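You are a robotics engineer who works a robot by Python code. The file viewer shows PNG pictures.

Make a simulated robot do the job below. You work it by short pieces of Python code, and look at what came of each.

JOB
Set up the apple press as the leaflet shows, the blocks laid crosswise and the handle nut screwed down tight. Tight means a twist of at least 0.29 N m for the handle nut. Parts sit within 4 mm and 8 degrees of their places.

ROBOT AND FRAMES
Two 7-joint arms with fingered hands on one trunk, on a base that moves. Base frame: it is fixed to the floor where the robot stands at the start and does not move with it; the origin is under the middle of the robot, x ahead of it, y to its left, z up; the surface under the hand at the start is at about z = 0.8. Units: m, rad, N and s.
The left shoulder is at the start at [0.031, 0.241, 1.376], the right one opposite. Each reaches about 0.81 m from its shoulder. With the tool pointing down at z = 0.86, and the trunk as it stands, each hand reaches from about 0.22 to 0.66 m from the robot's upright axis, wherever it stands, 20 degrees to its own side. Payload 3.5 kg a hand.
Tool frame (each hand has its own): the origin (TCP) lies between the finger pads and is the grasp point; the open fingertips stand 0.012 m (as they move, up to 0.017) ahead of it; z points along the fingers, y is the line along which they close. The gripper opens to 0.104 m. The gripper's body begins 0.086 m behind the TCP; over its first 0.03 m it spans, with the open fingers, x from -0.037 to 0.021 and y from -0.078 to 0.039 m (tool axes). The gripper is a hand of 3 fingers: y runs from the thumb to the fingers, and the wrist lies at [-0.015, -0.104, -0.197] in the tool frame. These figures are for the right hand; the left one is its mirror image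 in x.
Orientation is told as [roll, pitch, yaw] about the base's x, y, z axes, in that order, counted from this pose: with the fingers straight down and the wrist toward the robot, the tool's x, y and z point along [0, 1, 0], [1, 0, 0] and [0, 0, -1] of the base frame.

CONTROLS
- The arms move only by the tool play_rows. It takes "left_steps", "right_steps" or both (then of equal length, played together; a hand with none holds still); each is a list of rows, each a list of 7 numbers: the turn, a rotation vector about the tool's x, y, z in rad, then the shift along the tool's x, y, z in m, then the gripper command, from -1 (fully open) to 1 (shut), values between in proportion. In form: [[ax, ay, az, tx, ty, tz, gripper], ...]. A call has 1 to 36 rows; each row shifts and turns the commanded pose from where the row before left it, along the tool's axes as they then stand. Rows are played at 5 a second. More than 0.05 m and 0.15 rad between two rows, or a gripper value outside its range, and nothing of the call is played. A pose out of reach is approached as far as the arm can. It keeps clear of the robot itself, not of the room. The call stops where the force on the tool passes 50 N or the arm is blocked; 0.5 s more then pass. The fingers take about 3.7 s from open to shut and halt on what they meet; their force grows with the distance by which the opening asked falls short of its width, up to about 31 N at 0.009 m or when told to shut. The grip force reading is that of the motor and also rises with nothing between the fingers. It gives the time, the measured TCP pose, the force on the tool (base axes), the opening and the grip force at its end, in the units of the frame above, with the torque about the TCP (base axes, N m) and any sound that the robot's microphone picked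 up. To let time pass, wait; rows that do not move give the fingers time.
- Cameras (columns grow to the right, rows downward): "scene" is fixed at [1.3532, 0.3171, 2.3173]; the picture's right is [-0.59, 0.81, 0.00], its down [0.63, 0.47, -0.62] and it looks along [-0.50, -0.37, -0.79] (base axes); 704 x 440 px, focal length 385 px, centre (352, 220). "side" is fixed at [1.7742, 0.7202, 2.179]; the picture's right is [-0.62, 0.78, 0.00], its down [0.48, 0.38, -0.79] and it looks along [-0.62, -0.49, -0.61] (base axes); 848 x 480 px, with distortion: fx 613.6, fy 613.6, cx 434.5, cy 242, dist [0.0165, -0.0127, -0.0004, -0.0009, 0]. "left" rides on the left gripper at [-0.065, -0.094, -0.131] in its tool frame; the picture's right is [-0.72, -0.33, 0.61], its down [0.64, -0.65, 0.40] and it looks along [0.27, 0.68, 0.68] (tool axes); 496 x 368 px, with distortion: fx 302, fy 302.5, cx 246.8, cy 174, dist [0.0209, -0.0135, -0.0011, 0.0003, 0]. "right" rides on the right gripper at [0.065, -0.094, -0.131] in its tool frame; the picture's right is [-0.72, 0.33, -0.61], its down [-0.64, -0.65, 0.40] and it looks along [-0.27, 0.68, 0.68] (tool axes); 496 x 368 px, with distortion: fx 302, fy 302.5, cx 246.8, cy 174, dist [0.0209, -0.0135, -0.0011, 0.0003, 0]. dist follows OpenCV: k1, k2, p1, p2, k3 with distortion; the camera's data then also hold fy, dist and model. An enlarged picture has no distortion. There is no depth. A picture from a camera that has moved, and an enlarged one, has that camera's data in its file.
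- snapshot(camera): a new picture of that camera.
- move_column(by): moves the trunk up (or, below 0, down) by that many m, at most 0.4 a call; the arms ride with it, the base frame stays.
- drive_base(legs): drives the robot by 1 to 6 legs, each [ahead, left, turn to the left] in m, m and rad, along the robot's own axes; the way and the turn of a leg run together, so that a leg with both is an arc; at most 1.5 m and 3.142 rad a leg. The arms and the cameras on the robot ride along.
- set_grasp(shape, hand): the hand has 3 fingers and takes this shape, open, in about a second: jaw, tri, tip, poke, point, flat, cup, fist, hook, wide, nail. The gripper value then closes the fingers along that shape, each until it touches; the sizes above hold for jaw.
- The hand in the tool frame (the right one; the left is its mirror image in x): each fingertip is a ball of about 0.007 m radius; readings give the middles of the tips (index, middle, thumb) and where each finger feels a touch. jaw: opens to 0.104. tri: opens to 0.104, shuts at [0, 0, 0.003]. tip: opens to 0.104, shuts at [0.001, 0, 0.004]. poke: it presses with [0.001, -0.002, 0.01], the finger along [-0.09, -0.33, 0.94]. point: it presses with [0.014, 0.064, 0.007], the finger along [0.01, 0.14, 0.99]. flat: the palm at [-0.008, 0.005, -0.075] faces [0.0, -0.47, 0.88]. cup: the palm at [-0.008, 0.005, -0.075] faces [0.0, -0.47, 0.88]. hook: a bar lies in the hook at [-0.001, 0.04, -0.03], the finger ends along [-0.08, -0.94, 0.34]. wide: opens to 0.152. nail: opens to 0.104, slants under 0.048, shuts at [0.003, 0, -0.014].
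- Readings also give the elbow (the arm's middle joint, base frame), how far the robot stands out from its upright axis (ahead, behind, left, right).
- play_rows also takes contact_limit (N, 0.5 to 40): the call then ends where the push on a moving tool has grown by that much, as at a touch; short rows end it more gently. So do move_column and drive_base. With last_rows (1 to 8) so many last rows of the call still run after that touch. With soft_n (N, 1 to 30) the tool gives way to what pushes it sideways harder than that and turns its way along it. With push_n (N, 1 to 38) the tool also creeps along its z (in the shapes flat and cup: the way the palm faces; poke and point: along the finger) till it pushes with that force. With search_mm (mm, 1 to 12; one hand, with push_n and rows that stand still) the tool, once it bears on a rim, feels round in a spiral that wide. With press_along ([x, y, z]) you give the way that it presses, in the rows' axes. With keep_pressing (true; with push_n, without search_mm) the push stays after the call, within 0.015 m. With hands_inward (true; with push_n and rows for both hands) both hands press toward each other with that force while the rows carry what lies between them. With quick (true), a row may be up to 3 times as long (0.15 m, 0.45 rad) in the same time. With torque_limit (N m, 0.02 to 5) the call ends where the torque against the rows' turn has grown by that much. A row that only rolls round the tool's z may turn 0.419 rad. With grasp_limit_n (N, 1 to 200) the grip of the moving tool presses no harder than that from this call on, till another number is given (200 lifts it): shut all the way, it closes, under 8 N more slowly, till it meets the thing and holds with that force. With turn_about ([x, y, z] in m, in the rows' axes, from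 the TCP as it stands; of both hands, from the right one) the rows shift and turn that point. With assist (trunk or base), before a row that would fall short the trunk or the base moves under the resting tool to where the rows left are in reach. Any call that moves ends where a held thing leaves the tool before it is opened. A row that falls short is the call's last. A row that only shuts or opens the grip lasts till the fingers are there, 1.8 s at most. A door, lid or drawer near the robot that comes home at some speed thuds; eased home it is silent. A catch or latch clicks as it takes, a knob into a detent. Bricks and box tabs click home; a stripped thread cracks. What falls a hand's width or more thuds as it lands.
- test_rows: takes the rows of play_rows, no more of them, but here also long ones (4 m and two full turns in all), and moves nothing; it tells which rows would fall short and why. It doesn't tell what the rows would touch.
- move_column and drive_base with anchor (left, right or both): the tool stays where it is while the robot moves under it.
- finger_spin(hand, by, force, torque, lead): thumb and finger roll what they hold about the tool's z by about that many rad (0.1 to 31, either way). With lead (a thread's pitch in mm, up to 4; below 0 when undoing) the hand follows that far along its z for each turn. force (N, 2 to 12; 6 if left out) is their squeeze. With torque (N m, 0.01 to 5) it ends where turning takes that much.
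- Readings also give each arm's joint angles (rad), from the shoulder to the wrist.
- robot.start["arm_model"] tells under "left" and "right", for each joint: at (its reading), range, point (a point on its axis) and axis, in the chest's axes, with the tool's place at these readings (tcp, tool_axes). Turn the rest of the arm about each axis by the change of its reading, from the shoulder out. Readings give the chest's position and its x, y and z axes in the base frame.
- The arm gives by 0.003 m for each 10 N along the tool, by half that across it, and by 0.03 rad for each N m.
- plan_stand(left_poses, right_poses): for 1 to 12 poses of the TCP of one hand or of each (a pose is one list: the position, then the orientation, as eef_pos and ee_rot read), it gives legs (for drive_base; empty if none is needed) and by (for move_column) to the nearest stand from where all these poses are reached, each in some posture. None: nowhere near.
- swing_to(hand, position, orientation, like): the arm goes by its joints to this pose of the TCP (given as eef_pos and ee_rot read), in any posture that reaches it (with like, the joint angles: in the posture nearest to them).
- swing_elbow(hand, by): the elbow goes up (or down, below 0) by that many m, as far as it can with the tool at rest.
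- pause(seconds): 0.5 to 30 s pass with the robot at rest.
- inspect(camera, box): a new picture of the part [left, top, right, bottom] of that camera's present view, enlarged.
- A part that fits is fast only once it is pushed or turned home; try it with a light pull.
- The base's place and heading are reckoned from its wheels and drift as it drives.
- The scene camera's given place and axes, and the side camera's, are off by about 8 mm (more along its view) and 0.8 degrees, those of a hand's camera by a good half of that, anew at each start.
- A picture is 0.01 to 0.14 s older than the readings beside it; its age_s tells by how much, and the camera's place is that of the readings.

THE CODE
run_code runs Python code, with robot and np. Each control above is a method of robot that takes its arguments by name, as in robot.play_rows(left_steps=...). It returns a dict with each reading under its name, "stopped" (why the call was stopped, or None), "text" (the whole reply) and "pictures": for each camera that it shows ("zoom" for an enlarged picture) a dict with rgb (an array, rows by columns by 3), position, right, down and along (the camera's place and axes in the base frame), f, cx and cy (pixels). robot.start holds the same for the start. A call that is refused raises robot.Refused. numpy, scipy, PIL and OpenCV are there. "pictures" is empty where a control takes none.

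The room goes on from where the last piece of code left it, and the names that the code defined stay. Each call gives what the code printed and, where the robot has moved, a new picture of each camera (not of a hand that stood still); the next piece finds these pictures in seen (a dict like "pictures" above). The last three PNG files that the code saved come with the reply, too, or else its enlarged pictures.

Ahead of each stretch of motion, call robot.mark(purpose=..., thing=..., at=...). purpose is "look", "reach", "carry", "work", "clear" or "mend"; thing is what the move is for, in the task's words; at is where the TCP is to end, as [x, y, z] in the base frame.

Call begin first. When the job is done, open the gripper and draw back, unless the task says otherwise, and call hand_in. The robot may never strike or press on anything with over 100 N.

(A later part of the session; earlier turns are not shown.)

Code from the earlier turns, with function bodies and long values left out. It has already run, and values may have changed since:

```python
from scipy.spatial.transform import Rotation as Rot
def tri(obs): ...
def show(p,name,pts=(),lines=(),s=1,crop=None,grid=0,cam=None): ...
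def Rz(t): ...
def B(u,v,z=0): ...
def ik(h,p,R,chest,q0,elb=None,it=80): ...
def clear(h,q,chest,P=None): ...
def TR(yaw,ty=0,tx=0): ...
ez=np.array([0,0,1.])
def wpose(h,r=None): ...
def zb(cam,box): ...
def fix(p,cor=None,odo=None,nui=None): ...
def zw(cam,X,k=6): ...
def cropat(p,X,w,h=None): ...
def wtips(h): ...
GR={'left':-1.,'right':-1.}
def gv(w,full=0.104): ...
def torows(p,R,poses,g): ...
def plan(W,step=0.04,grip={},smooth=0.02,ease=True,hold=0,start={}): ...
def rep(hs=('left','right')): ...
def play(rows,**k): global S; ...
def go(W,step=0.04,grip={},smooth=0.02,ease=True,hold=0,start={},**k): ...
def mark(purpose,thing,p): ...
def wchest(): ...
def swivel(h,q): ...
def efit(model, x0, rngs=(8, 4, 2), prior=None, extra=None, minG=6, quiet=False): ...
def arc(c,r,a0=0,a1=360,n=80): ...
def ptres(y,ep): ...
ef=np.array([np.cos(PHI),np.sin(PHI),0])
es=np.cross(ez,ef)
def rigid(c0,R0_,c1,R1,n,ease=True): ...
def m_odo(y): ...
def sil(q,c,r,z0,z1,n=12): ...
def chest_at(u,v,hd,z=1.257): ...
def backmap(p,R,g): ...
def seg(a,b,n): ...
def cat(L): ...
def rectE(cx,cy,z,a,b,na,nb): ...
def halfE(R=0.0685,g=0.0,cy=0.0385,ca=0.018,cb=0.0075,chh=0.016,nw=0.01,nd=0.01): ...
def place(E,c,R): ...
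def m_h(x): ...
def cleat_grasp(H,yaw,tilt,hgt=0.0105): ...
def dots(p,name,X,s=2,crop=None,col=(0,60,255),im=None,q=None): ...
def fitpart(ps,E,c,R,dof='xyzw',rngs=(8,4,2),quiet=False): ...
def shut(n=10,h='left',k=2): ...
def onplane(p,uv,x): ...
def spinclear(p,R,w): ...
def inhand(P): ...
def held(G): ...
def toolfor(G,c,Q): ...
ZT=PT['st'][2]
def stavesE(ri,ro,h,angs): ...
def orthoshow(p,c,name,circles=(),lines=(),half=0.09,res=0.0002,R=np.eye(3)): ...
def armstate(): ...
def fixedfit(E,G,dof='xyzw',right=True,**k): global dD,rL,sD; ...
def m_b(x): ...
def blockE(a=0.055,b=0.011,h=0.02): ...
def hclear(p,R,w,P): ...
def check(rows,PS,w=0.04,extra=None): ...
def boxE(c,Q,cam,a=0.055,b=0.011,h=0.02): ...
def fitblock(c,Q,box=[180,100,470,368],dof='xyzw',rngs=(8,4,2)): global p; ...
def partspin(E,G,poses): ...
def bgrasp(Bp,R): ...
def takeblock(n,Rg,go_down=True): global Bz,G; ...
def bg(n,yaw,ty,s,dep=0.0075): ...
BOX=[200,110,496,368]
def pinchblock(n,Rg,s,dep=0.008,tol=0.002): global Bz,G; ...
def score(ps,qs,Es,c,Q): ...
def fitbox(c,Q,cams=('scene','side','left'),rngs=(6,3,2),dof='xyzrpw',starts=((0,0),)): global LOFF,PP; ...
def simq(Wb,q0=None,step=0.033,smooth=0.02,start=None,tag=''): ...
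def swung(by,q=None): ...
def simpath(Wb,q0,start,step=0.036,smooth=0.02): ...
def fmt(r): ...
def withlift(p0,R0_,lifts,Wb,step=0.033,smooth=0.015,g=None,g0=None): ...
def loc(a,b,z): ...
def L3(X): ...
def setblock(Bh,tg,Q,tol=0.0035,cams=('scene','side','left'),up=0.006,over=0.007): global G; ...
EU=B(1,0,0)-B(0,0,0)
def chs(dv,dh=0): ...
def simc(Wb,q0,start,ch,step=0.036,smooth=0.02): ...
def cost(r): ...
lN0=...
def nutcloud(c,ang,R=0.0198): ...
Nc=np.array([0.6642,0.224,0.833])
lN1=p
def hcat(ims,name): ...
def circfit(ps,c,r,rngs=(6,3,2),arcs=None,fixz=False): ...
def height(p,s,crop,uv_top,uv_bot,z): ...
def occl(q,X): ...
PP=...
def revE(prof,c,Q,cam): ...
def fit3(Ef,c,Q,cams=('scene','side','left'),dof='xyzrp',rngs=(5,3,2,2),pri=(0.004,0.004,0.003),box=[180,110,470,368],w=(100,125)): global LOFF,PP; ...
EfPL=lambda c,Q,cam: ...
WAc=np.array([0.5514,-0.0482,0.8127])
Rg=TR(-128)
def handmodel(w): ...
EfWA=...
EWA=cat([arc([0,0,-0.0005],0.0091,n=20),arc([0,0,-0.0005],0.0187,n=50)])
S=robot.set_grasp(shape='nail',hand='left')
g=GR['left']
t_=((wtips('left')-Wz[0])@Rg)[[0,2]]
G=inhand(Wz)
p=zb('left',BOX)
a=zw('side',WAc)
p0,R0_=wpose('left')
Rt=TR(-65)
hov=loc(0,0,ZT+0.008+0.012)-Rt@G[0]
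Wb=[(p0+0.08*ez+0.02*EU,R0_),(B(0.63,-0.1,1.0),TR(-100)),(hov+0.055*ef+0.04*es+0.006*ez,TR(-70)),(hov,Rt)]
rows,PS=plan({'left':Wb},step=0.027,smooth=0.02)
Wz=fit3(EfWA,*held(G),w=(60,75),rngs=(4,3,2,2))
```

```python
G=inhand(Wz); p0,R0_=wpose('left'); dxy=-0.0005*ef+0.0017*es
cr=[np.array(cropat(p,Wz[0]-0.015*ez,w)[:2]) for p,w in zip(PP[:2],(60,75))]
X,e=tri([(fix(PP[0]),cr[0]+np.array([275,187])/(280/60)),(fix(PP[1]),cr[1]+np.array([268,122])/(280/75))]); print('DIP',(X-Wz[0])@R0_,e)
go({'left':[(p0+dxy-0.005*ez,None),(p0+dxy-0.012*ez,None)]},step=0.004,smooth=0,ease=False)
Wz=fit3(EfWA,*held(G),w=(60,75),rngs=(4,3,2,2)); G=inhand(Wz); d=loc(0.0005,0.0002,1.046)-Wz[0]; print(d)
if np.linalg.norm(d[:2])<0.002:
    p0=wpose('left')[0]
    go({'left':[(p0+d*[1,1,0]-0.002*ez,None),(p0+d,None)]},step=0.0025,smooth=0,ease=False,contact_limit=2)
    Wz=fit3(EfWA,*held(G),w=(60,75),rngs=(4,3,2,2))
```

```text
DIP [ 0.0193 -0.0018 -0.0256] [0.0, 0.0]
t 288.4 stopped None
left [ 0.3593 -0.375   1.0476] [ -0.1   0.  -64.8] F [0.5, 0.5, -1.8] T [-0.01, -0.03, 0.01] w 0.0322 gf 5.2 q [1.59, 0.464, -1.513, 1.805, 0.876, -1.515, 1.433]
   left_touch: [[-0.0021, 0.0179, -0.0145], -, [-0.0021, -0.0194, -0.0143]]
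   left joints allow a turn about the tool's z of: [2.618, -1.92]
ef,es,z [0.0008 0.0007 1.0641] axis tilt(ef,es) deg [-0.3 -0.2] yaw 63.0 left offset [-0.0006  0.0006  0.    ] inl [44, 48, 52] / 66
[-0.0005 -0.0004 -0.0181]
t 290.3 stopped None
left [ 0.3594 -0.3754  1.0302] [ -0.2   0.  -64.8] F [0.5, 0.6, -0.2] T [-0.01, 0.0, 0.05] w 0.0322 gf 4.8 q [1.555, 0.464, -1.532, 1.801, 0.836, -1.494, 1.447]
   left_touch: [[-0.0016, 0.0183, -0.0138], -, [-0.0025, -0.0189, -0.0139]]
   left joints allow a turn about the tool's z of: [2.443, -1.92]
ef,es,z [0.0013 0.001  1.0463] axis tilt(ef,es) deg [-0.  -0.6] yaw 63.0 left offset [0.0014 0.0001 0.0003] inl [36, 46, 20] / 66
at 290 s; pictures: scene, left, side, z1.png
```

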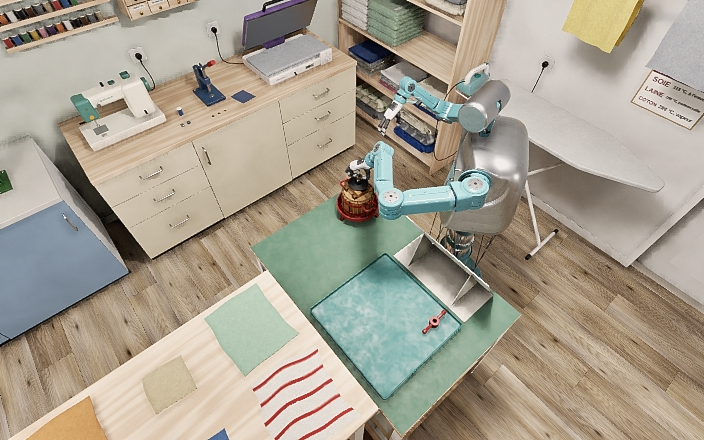

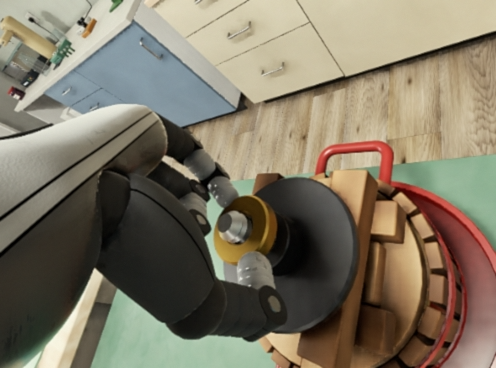

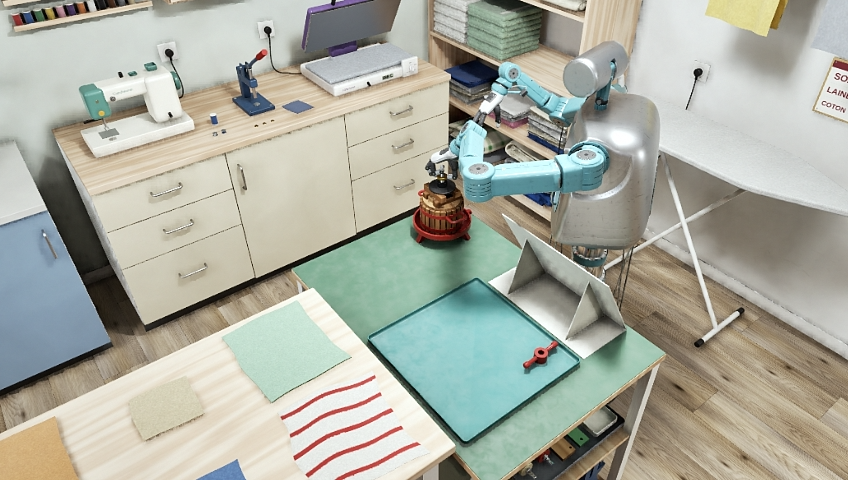

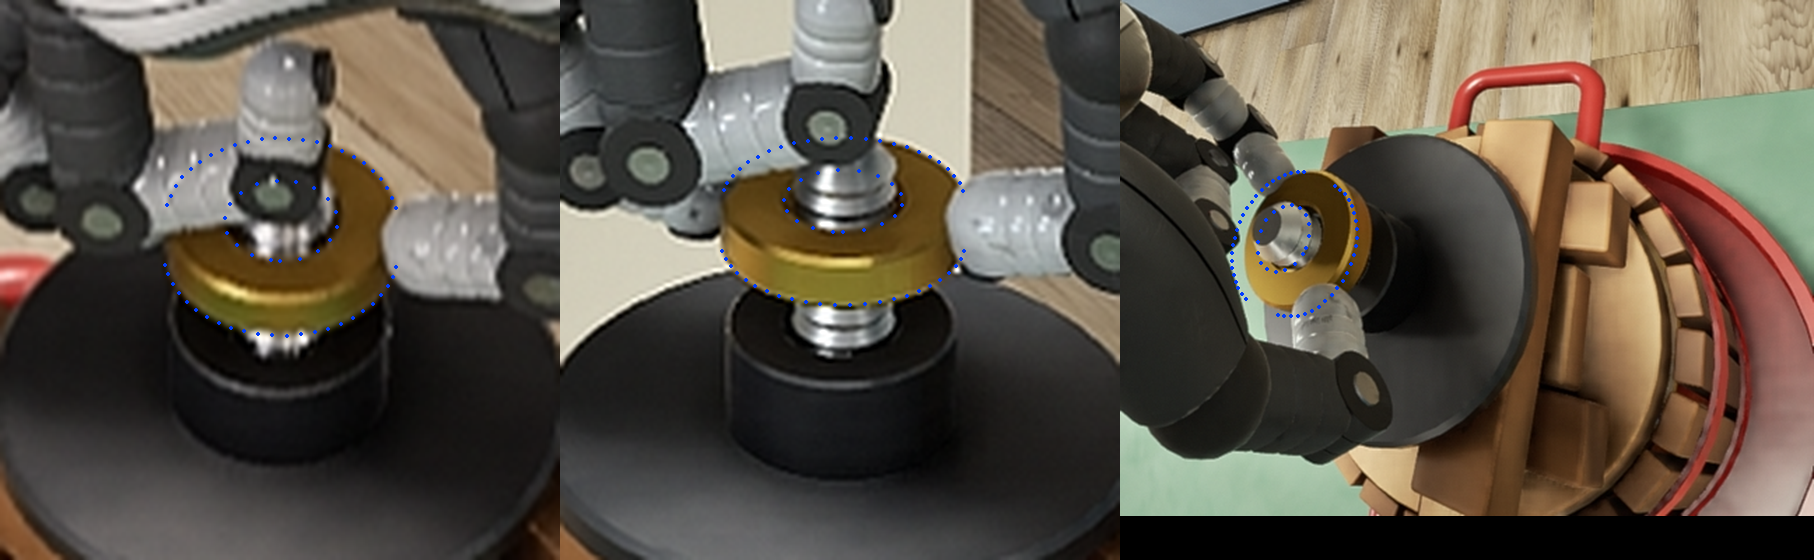

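```python
p0=wpose('left')[0]
go({'left':[(p0-0.0055*ez,None)]},step=0.003,smooth=0,ease=False,contact_limit=2)
mark('clear','washer',p0+0.04*ez)
play({'left':[[0,0,0,0,0,0,gv(0.040)]]*2}); print(S['left_fingertips'])
Wz=fit3(EfWA,loc(0.0005,0.0005,1.031),np.eye(3),w=(60,75),rngs=(4,3,2,2))
NUp=[zw(c,Nc) for c in('scene','side')]
hcat([show(p,'z2.png',s=s,crop=cropat(p,Nc-0.012*ez,w)) for p,s,w in zip(NUp,(3.6,2.8),(105,135))],'z2.png')
```

```text
t 291.1 stopped None
left [ 0.3613 -0.375   1.0226] [ -0.1   0.  -64.8] F [-0.5, -0.3, -1.4] T [-0.01, 0.0, -0.02] w 0.0322 gf 4.2 q [1.543, 0.466, -1.538, 1.801, 0.824, -1.485, 1.45]
   left_touch: [[-0.0021, 0.0167, -0.0142], -, [-0.0023, -0.0185, -0.0145]]
   left joints allow a turn about the tool's z of: [2.443, -1.92]
t 292.7 stopped None
left [ 0.362  -0.3745  1.0247] [ -0.2  -0.1 -64.7] F [2.3, 1.1, 2.9] T [-0.03, 0.04, -0.02] w 0.0401 gf 0.0 q [1.545, 0.468, -1.536, 1.805, 0.824, -1.487, 1.449]
   left_mean force: [0.8, 0.56, 0.68]
   left_touch: [-, [0.0034, 0.0017, -0.028], -]
   right_mean force: [0.07, 0.0, 0.06]
   left joints allow a turn about the tool's z of: [2.443, -1.92]
[[-0.0007, 0.0269, -0.0138], [0.0086, -0.0043, -0.0494], [-0.0007, -0.0277, -0.015]]
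ef,es,z [0.0012 0.0009 1.0323] axis tilt(ef,es) deg [-0.1  0.5] yaw -0.0 left offset [-0.0012  0.0019  0.0003] inl [30, 47, 30] / 66
at 293 s; pictures: scene, left, side, z1.png, z2.png
```

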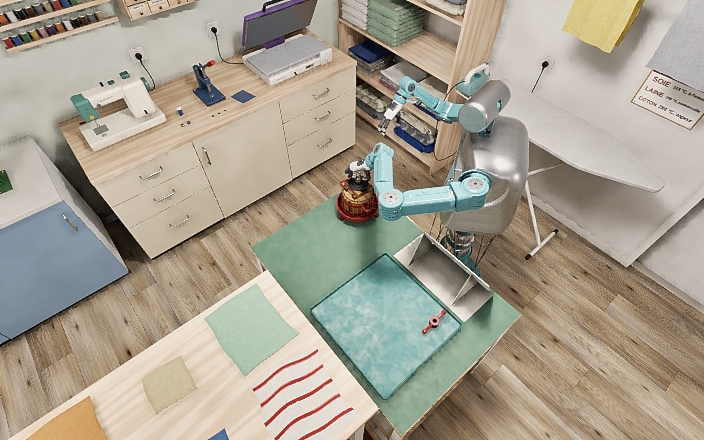

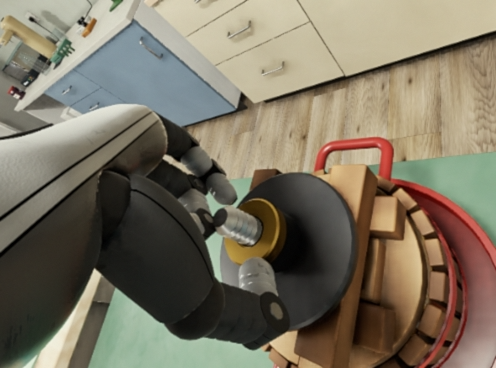

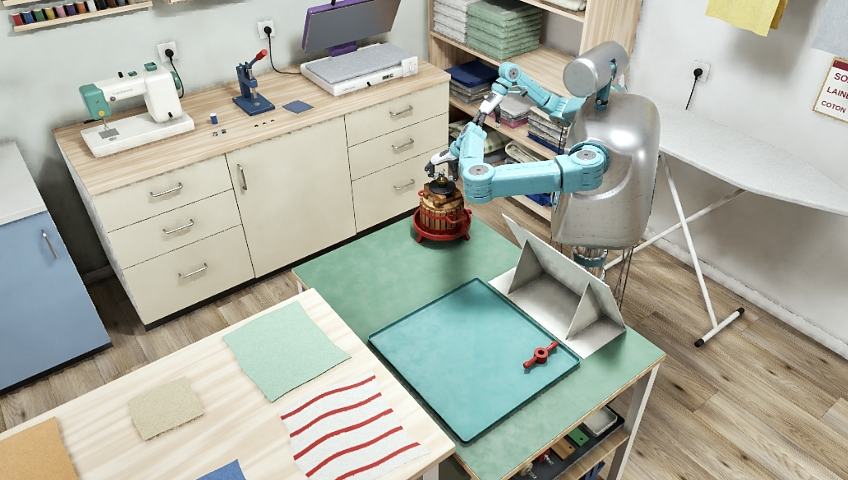

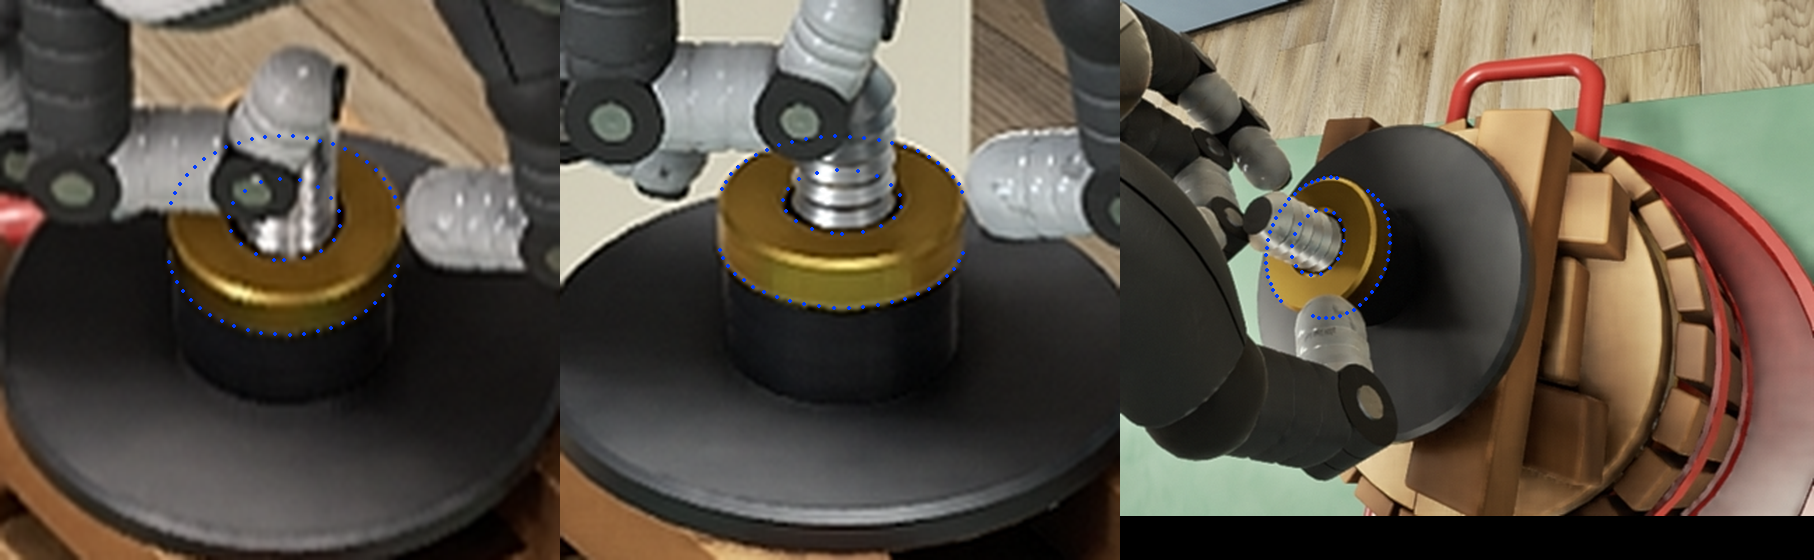

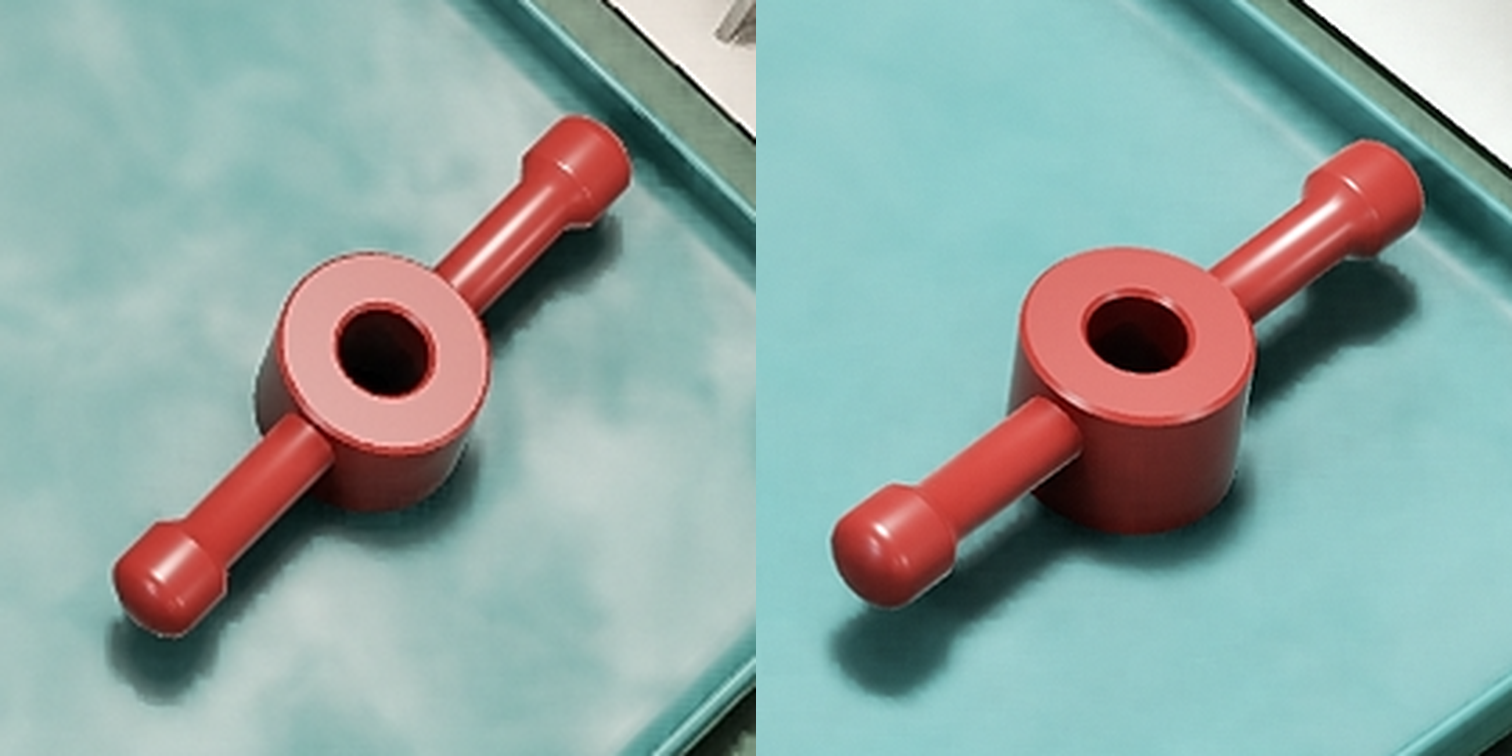

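```python
PRNU=[(0.0088,-0.0006,'all',16),(0.0197,-0.0008,'far',20),(0.0192,-0.0002,'near',14),(0.0198,-0.0275,'near',16)]
def EfNU(c,Q,cam,zb_=-0.009):
    L=[revE(PRNU,c,Q,cam)]; v=Q.T@(cam-c)-[0,0,zb_]; n=np.cross([1,0,0],v); n/=np.linalg.norm(n); o=np.array([0,0,zb_])
    for sx in(1,-1):
        for sn in(1,-1):
            L.append(seg(o+[sx*0.027,0,0]+sn*0.006*n,o+[sx*0.047,0,0]+sn*0.006*n,6)); L.append(seg(o+[sx*0.054,0,0]+sn*0.009*n,o+[sx*0.061,0,0]+sn*0.009*n,3))
    m=np.cross([0,0,1],v); m/=np.linalg.norm(m)
    for s in(1,-1): L.append(seg(s*0.02*m+[0,0,-0.006],s*0.02*m+[0,0,-0.024],5))
    return cat(L)
def fitN(ps,c,Q,dof='xyzw',rngs=(6,3,2)):
    QQ=[fix(p) for p in ps]; EE=[EfNU(c,Q,q['position']) for q in QQ]; idx=['xyzrpw'.index(k) for k in dof]
    def pz(x): y=np.zeros(6); y[idx]=x; return c+y[:3],Rot.from_rotvec(y[3:]*10).as_matrix()@Q
    x=efit(lambda x:[(p,q,*place(E,*pz(x))) for p,q,E in zip(ps,QQ,EE)],np.zeros(len(idx)),rngs,quiet=True); c2,Q2=pz(x)
    print('nut',c2,Rot.from_matrix(Q2).as_euler('xyz',degrees=True).round(1),[int(score([p],[q],[E],c2,Q2)) for p,q,E in zip(ps,QQ,EE)],len(EE[0][0])); return c2,Q2
Nz=fitN(NUp,Nc,Rz(np.radians(-11))); Nz2=fitN(NUp+[lN0,lN1],*Nz)
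hcat([dots(p,'z2.png',place(EfNU(*Nz,fix(p)['position']),*Nz)[0],s=s,crop=cropat(p,Nc-0.012*ez,w)) for p,s,w in zip(NUp,(3.6,2.8),(105,135))],'z2.png')
dots(lN1,'z1.png',place(EfNU(*Nz2,fix(lN1)['position']),*Nz2)[0],s=1.6)
p0,R0_=wpose('left'); yN=np.degrees(np.arctan2(Nz[1][1,0],Nz[1][0,0])); Rg=TR(yN+90); pg=Nz2[0]-0.007*ez
Wb=[(p0+0.042*ez+0.01*ef+0.006*es,R0_),(p0+0.046*ez+0.05*ef+0.035*es,TR(-55)),(B(0.64,-0.08,1.03),TR(-10)),(B(0.69,0.18,0.98),TR(42)),(pg+0.09*ez,Rg),(pg+0.045*ez,Rg)]
rows,PS=withlift(p0,R0_,[0.006,0.018,0.032],Wb,step=0.038,smooth=0.012)
ok=check(rows,PS,0.04,extra=[(pg+0.02*ez,Rg),(pg,Rg)]); print(L3([a for a,b in PS['left'][:6]]))
```

```text
nut [0.6642 0.2233 0.8322] [  0.   0. -11.] [104, 78] 112
nut [0.6647 0.2235 0.8335] [  0.    0.  -11.1] [102, 83, 46, 33] 112
31 rows q [ 1.58  1.88 -2.43  1.99  0.96 -1.37  2.98] sw 123.3 err 0.0018 clear [0.118 0.063 0.082 0.169 0.074] lim [1.35 0.54 0.14 0.3  1.77 0.1  0.02] dq 0.21 spin 0.0108 every row is in reach
[[0.0032 0.0035 1.0307]
 [0.0032 0.0035 1.0427]
 [0.0032 0.0035 1.0567]
 [0.0219 0.0158 1.067 ]
 [0.0476 0.0349 1.0697]
 [0.0686 0.0577 1.0661]]
at 293 s; pictures: scene, side, z2.png, z1.png
```

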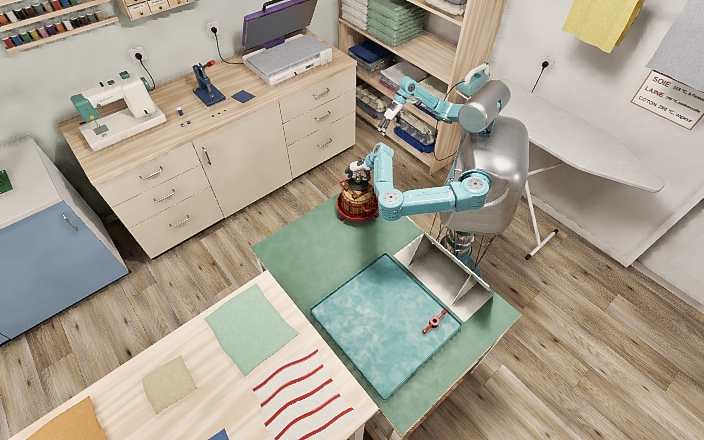

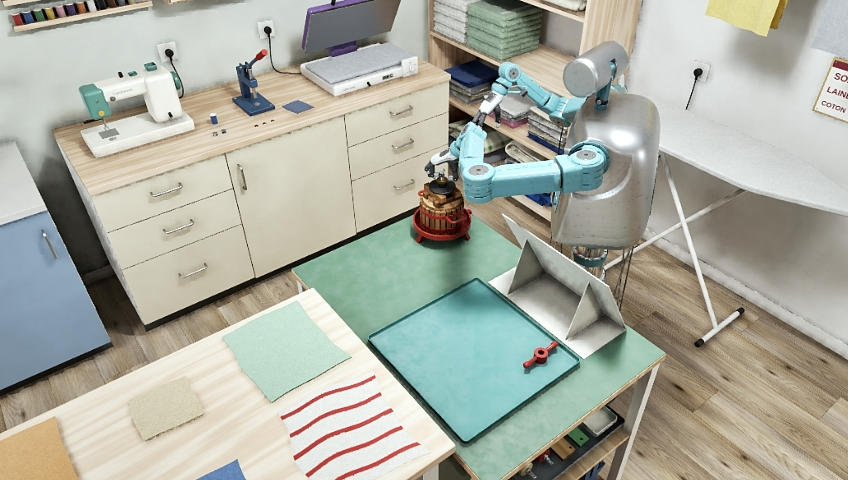

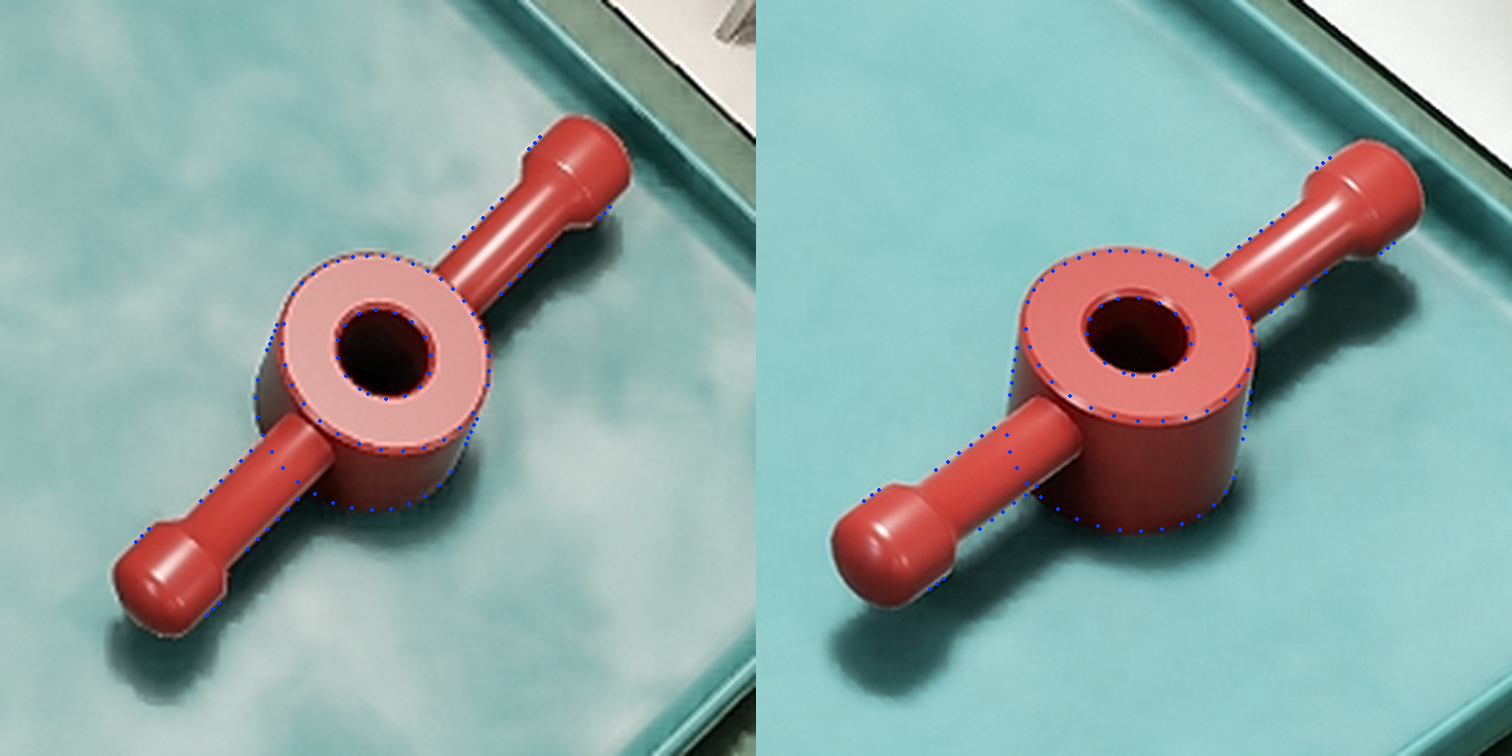

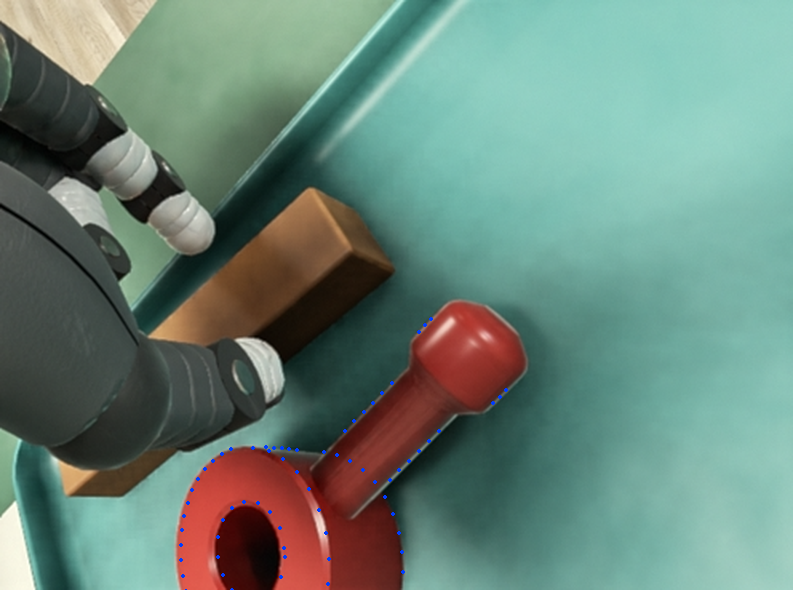

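```python
Rg=TR(yN+90-21)
Wb=[(p0+0.045*ez+0.01*ef+0.006*es,R0_),(p0+0.048*ez+0.05*ef+0.035*es,TR(-58)),(B(0.64,-0.08,1.02),TR(-20)),(B(0.69,0.18,0.97),TR(28)),(pg+0.09*ez+0.01*EU,Rg),(pg+0.045*ez,Rg)]
rows,PS=withlift(p0,R0_,[0.006,0.018,0.034],Wb,step=0.038,smooth=0.012,g=-1,g0=GR['left'])
for i in range(6): rows['left'][i][6]=GR['left']
ok=check(rows,PS,0.04,extra=[(pg+0.02*ez,Rg),(pg,Rg)])
if ok:
    mark('reach','handle nut',pg); play(rows); armstate()
    S=robot.set_grasp(shape='tri',hand='left'); GR['left']=-1; rep(['left']); print(S['left_fingertips'])
    p=zb('left',BOX); Nh=fitN([p],*Nz2,dof='xyzw',rngs=(8,4,2)); dots(p,'z1.png',place(EfNU(*Nh,fix(p)['position']),*Nh)[0],s=1.6)
```

```text
29 rows q [ 1.21  1.83 -2.24  2.09  0.7  -1.22  2.95] sw 136.2 err 0.0 clear [0.118 0.042 0.052 0.143 0.074] lim [1.35 0.48 0.33 0.21 1.95 0.24 0.06] dq 0.09 spin 0.0108 every row is in reach
t 298.5 stopped None
left [0.6644 0.2233 0.873 ] [ 0.1 -0.2 57.7] F [-0.8, -0.5, -0.1] T [0.01, -0.02, 0.01] w 0.095 gf 0.1 q [1.239, 1.997, -2.117, 2.211, 0.738, -1.337, 2.791]
   left joints allow a turn about the tool's z of: [1.92, -0.524]
swivel 127.1 clear [0.157 0.045 0.052 0.151 0.085] chest [0.0981, 0.077, 1.2575]
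t 299.6 stopped None
left [0.6643 0.223  0.8734] [ 0.1 -0.2 57.7] F [0.1, -0.3, 0.0] T [-0.02, -0.03, 0.0] w 0.095 gf 0.1 q [1.239, 1.998, -2.115, 2.213, 0.738, -1.339, 2.789]
[[-0.0081, 0.0551, 0.0042], [0.0089, 0.0539, 0.0043], [-0.0001, -0.0604, 0.0016]]
nut [0.6645 0.2212 0.8367] [  0.    0.  -11.6] [82] 112
at 300 s; pictures: scene, left, side, z1.png
```

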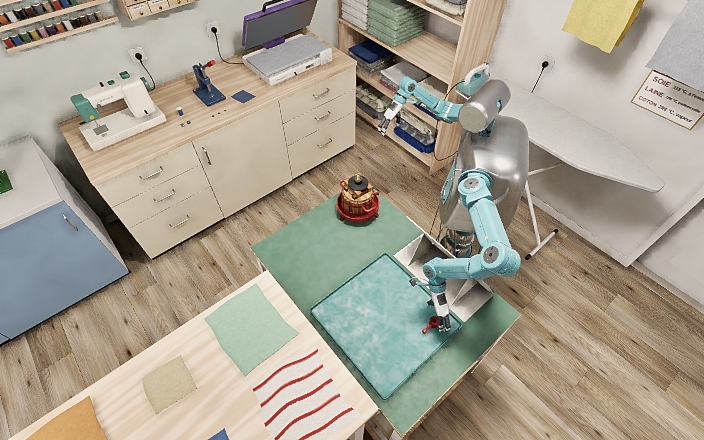

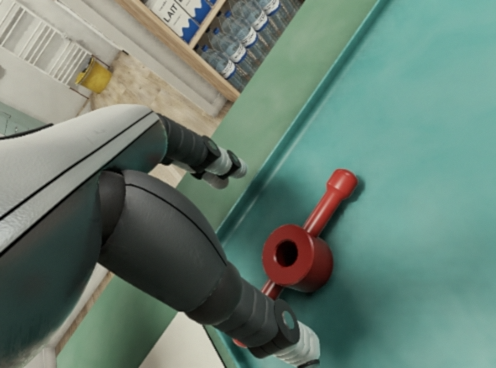

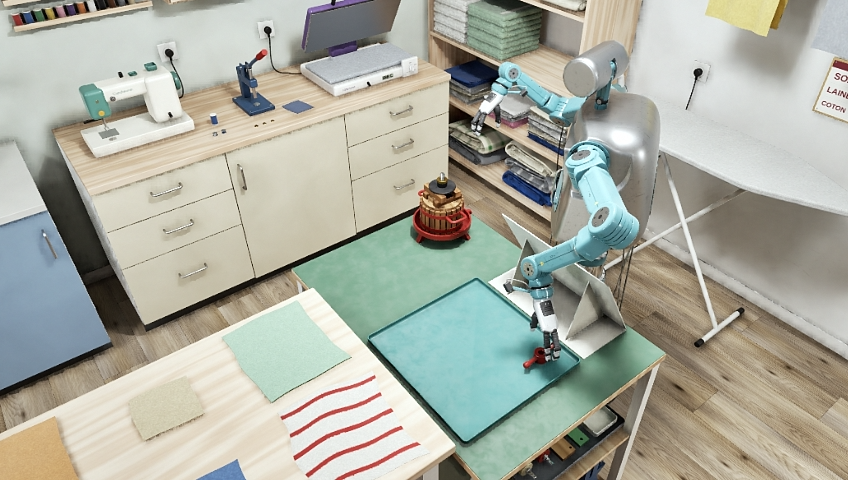

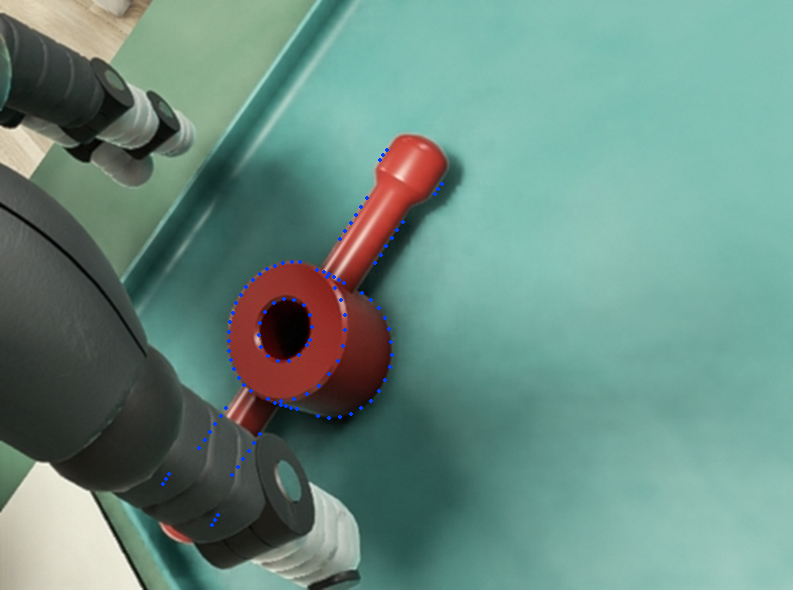

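```python
Nh=fitN([p],*Nz2,dof='xyw',rngs=(8,4,2))
pg=Nh[0]-0.0065*ez+0.001*Rg[:,1]
rows,PS=plan({'left':[(pg+0.018*ez,Rg),(pg,Rg)]},step=0.011,smooth=0.004,grip={'left':gv(0.054)},hold=1)
if check(rows,PS,0.05):
    play(rows); armstate()
    p=zb('left',BOX); fitN([p],*Nh,dof='xyzw',rngs=(8,4,2)); Nh=fitN([p],*Nh,dof='xyw',rngs=(8,4,2)); dots(p,'z1.png',place(EfNU(*Nh,fix(p)['position']),*Nh)[0],s=1.6)
    print((wtips('left')-Nh[0])@Rg, inhand(Nh)[0])
```

```text
nut [0.6642 0.2231 0.8335] [  0.    0.  -11.3] [72] 112
8 rows q [ 1.25  1.84 -2.27  2.09  0.7  -1.23  2.93] sw 135.2 err 0.0 clear [0.141 0.041 0.051 0.152 0.074] lim [1.72 0.58 0.29 0.31 2.13 0.67 0.07] dq 0.03 spin 0.5267 every row is in reach
t 304.0 stopped None
left [0.6653 0.2217 0.8252] [-0.4  0.1 57.7] F [0.6, -0.3, 0.0] T [0.0, 0.01, 0.01] w 0.0536 gf 0.0 q [1.236, 1.829, -2.264, 2.087, 0.689, -1.225, 2.948]
   left joints allow a turn about the tool's z of: [1.745, -0.524]
swivel 135.8 clear [0.141 0.042 0.06  0.169 0.075] chest [0.0983, 0.0767, 1.2575]
nut [0.6646 0.2238 0.8356] [  0.    0.  -11.7] [59] 112
nut [0.6646 0.2258 0.8335] [  0.    0.  -11.4] [57] 112
[[-0.0105  0.0296  0.0127]
 [ 0.006   0.0312  0.012 ]
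 [-0.0026 -0.0378  0.0116]] [ 0.0028  0.0031 -0.0083]
at 304 s; pictures: scene, left, side, z1.png
```

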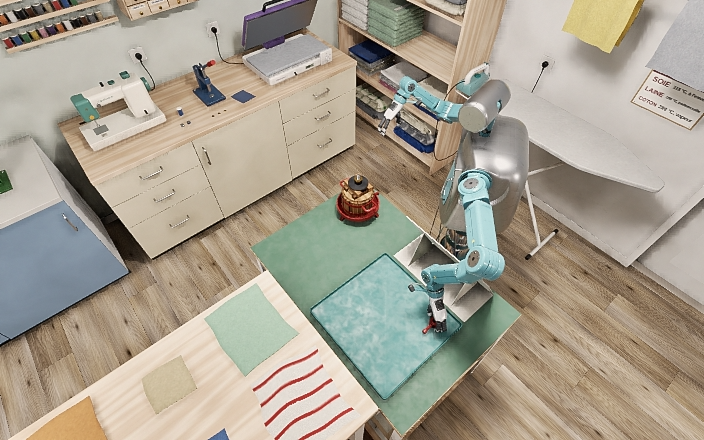

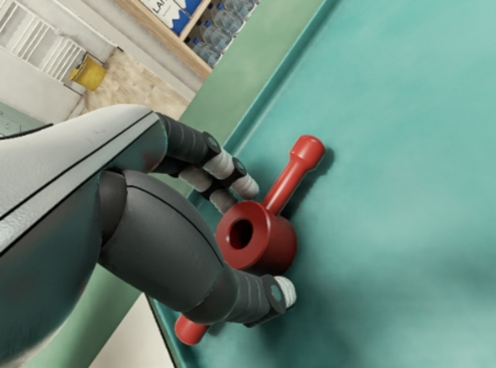

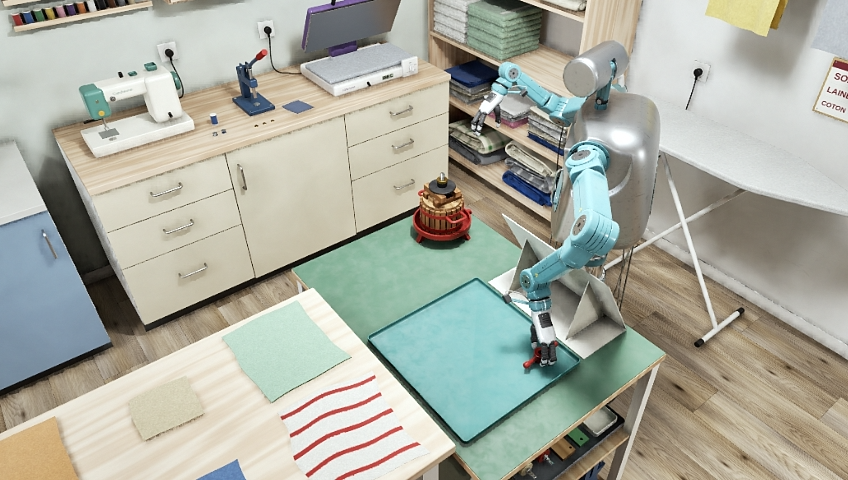

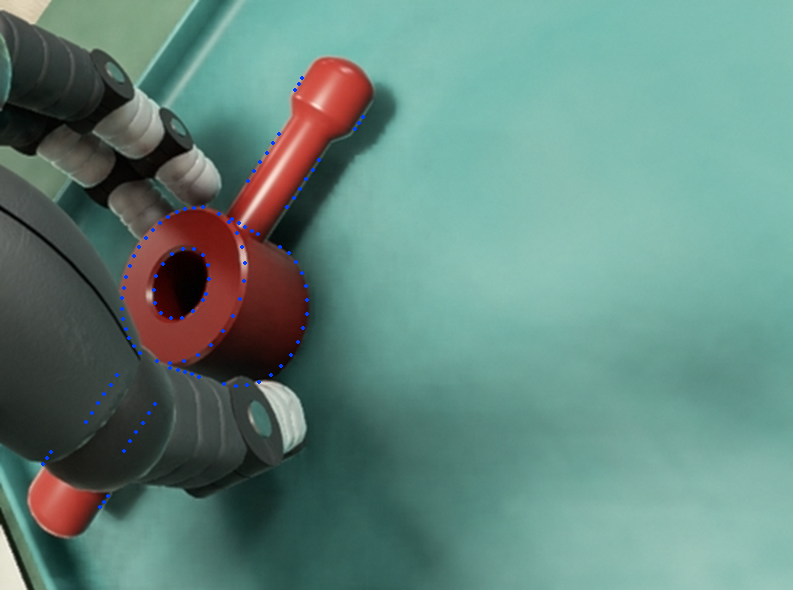

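```python
play({'left':[[0,0,0,0.0016,0.0028,-0.001,gv(0.046)],[0,0,0,0,0,0,1],[0,0,0,0,0,0,1]]},grasp_limit_n=14); print(S['left_fingertips'])
p=zb('left',BOX); Nh=fitN([p],*Nh,dof='xyw',rngs=(8,4,2)); G=inhand(Nh); t_=(wtips('left')-Nh[0])@Rg; print(t_,G[0])
if S['left_grip_width']>0.026 and abs(t_[2,0])<0.004:
    mark('carry','handle nut',loc(0,0,1.07))
    p0,R0_=wpose('left'); play({'left':torows(p0,R0_,[(p0+z*ez,R0_) for z in(0.002,0.006,0.012)],[1]*3)})
    p=zb('left',BOX); Nq=fitN([p],*held(G),dof='xyzrpw',rngs=(6,3,2)); print(inhand(Nq)[0])
dots(p,'z1.png',place(EfNU(*held(G),fix(p)['position']),*held(G))[0],s=1.6)
# which start heading gives the longest clockwise stroke over the spindle
p0,R0_=wpose('left'); q0=np.array(S['left_joint angles']); ch=wchest()
for ys in (30,15,0,-15):
    r=simc([(p0+0.08*ez+0.02*EU,R0_),(B(0.69,0.18,0.97),TR(28)),(B(0.64,-0.08,1.04),TR(min(ys,5))),(loc(0.05,0.04,1.10),TR(ys)),(loc(0,0,1.09),TR(ys)),(loc(0,0,1.07),TR(ys))],q0,(p0,R0_),ch); print(ys,fmt(r))
    if r:
        q=r['q']
        for y in np.arange(ys-5,-260,-5):
            q,e,_=ik('left',loc(0,0,1.07),TR(y),ch,q)
            if y%30==0 and ys==0: print('   ',y,q.round(2),round(e,4),swivel('left',q),clear('left',q,ch).min().round(3))
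```

```text
t 305.8 stopped None
left [0.6659 0.2252 0.8258] [-0.4  0.1 57.7] F [0.2, -0.1, -0.3] T [0.07, -0.06, 0.02] w 0.0312 gf 14.1 q [1.23, 1.84, -2.262, 2.091, 0.684, -1.22, 2.941]
   left_mean force: [-0.28, -0.47, 0.37]
   left_touch: [[-0.008, 0.0156, 0.0042], [0.0081, 0.0173, 0.0039], [0.0008, -0.0209, 0.0033]]
   right_mean force: [-0.39, -0.16, -0.02]
   left joints allow a turn about the tool's z of: [1.745, -0.698]
[[-0.009, 0.0203, 0.0037], [0.0081, 0.0219, 0.0037], [-0.0002, -0.0262, 0.0028]]
nut [0.6636 0.2274 0.8335] [  0.    0.  -11.1] [59] 112
[[-0.0123  0.0196  0.0114]
 [ 0.0048  0.0213  0.0115]
 [-0.0033 -0.0268  0.0104]] [ 0.0031  0.0006 -0.0077]
t 306.8 stopped None
left [0.664  0.2258 0.8392] [-0.4  0.  57.8] F [-0.4, 0.0, -2.9] T [0.01, -0.03, 0.03] w 0.03 gf 14.2 q [1.225, 1.887, -2.22, 2.129, 0.691, -1.25, 2.904]
   left_touch: [[-0.0078, 0.0165, 0.0041], [0.008, 0.0174, 0.0042], [0.0008, -0.0209, 0.0027]]
   left joints allow a turn about the tool's z of: [1.745, -1.047]
nut [0.6625 0.2269 0.8448] [  0.1   0.8 -11. ] [52] 112
[ 0.0018  0.0001 -0.0056]
30 fail
15 fail
0 fail
-15 q=[ 1.7  0.2 -1.6  1.4  1.1 -2.   2.1] sw=0 cl=0.040 lim=0.02 dq=0.12 L=0.89 JL=7.1
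at 307 s; pictures: scene, left, side, z1.png
```

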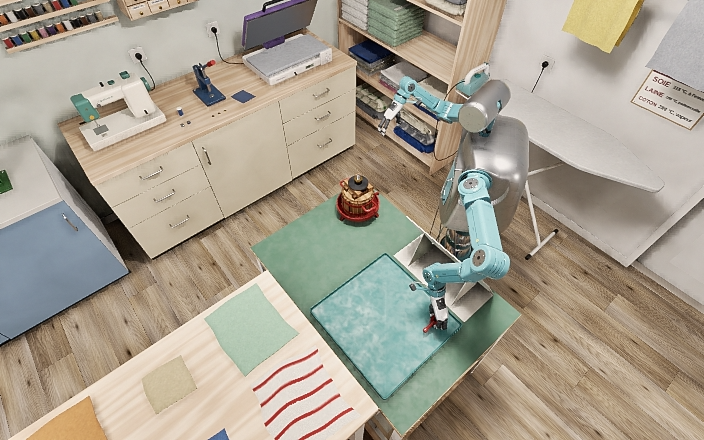

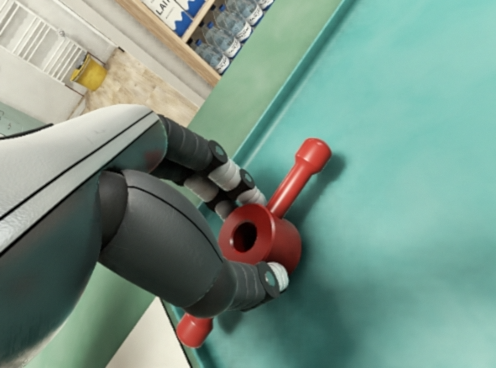

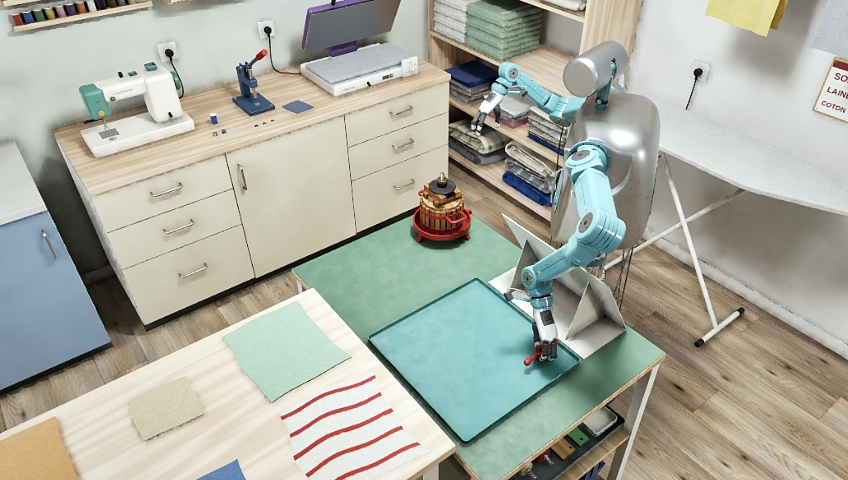

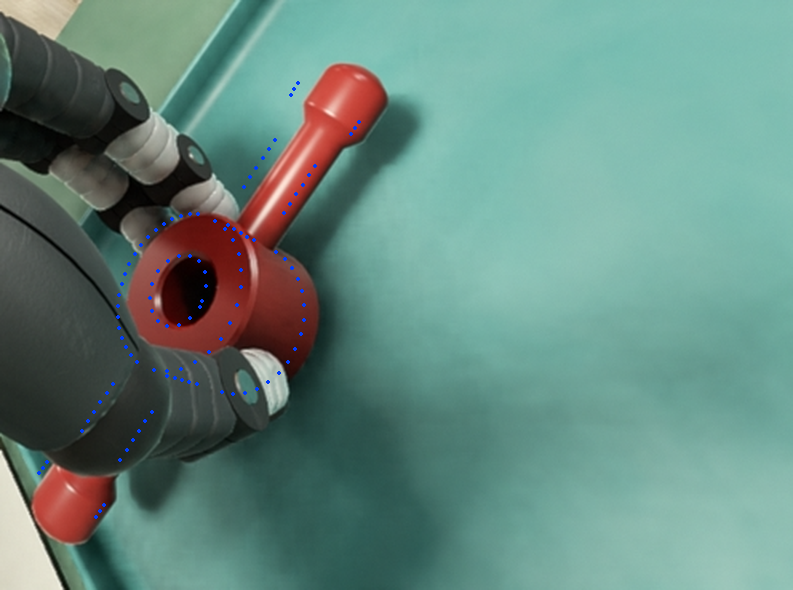

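```python
p=zb('left',BOX); Nq2=fitN([p],*Nq,dof='xyzrpw',rngs=(4,2,2)); G=inhand(Nq2); print(G[0])
p0,R0_=wpose('left'); Rt=TR(-32); hov=loc(0.0005,0.0005,ZT+0.028+0.012)-Rt@G[0]
Wb=[(p0+0.06*ez+0.02*EU,R0_),(B(0.69,0.18,0.96),TR(22)),(B(0.64,-0.08,1.04),TR(-20)),(hov+0.06*ef+0.045*es+0.004*ez,Rt),(hov,Rt)]
rows,PS=plan({'left':Wb},step=0.03,smooth=0.02)
ok=check(rows,PS,0.036); ENall=cat([arc([0,0,-0.028],r,n=30) for r in(0.01,0.02)]+[seg((-0.068,0,-0.018),(0.068,0,-0.018),30)]); cs=partspin(ENall,G,PS['left']); print(cs)
if ok and cs>0.004 and np.linalg.norm(G[0]-inhand(Nq)[0])<0.0015:
    play(rows); armstate()
    Nh=fit3(EfNU,*held(G),w=(100,125),rngs=(5,3,2,2)); print('pred',L3(held(G)[0]),inhand(Nh)[0],'bottom',L3(Nh[0]-0.028*Nh[1][:,2]))
    q=np.array(S['left_joint angles']); ch=wchest()
    for y in np.arange(-35,-260,-5):
        q,e,_=ik('left',loc(0,0,1.07),TR(y),ch,q)
        if y%30==0: print('   ',y,q.round(2),round(e,4),swivel('left',q),clear('left',q,ch).min().round(3))
```

```text
nut [0.6628 0.2247 0.8469] [ -2.7  -0.  -12.3] [66] 112
[ 0.0004 -0.0016 -0.0077]
31 rows q [ 1.65  0.26 -1.47  1.6   0.95 -1.91  1.86] sw 88.0 err 0.0 clear [0.127 0.042 0.054 0.139 0.082] lim [1.31 0.53 0.39 0.25 1.91 0.1  0.14] dq 0.11 spin 0.0217 every row is in reach
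0.004916235544833617
at 307 s; pictures: scene, side, 584_zoom.png
```

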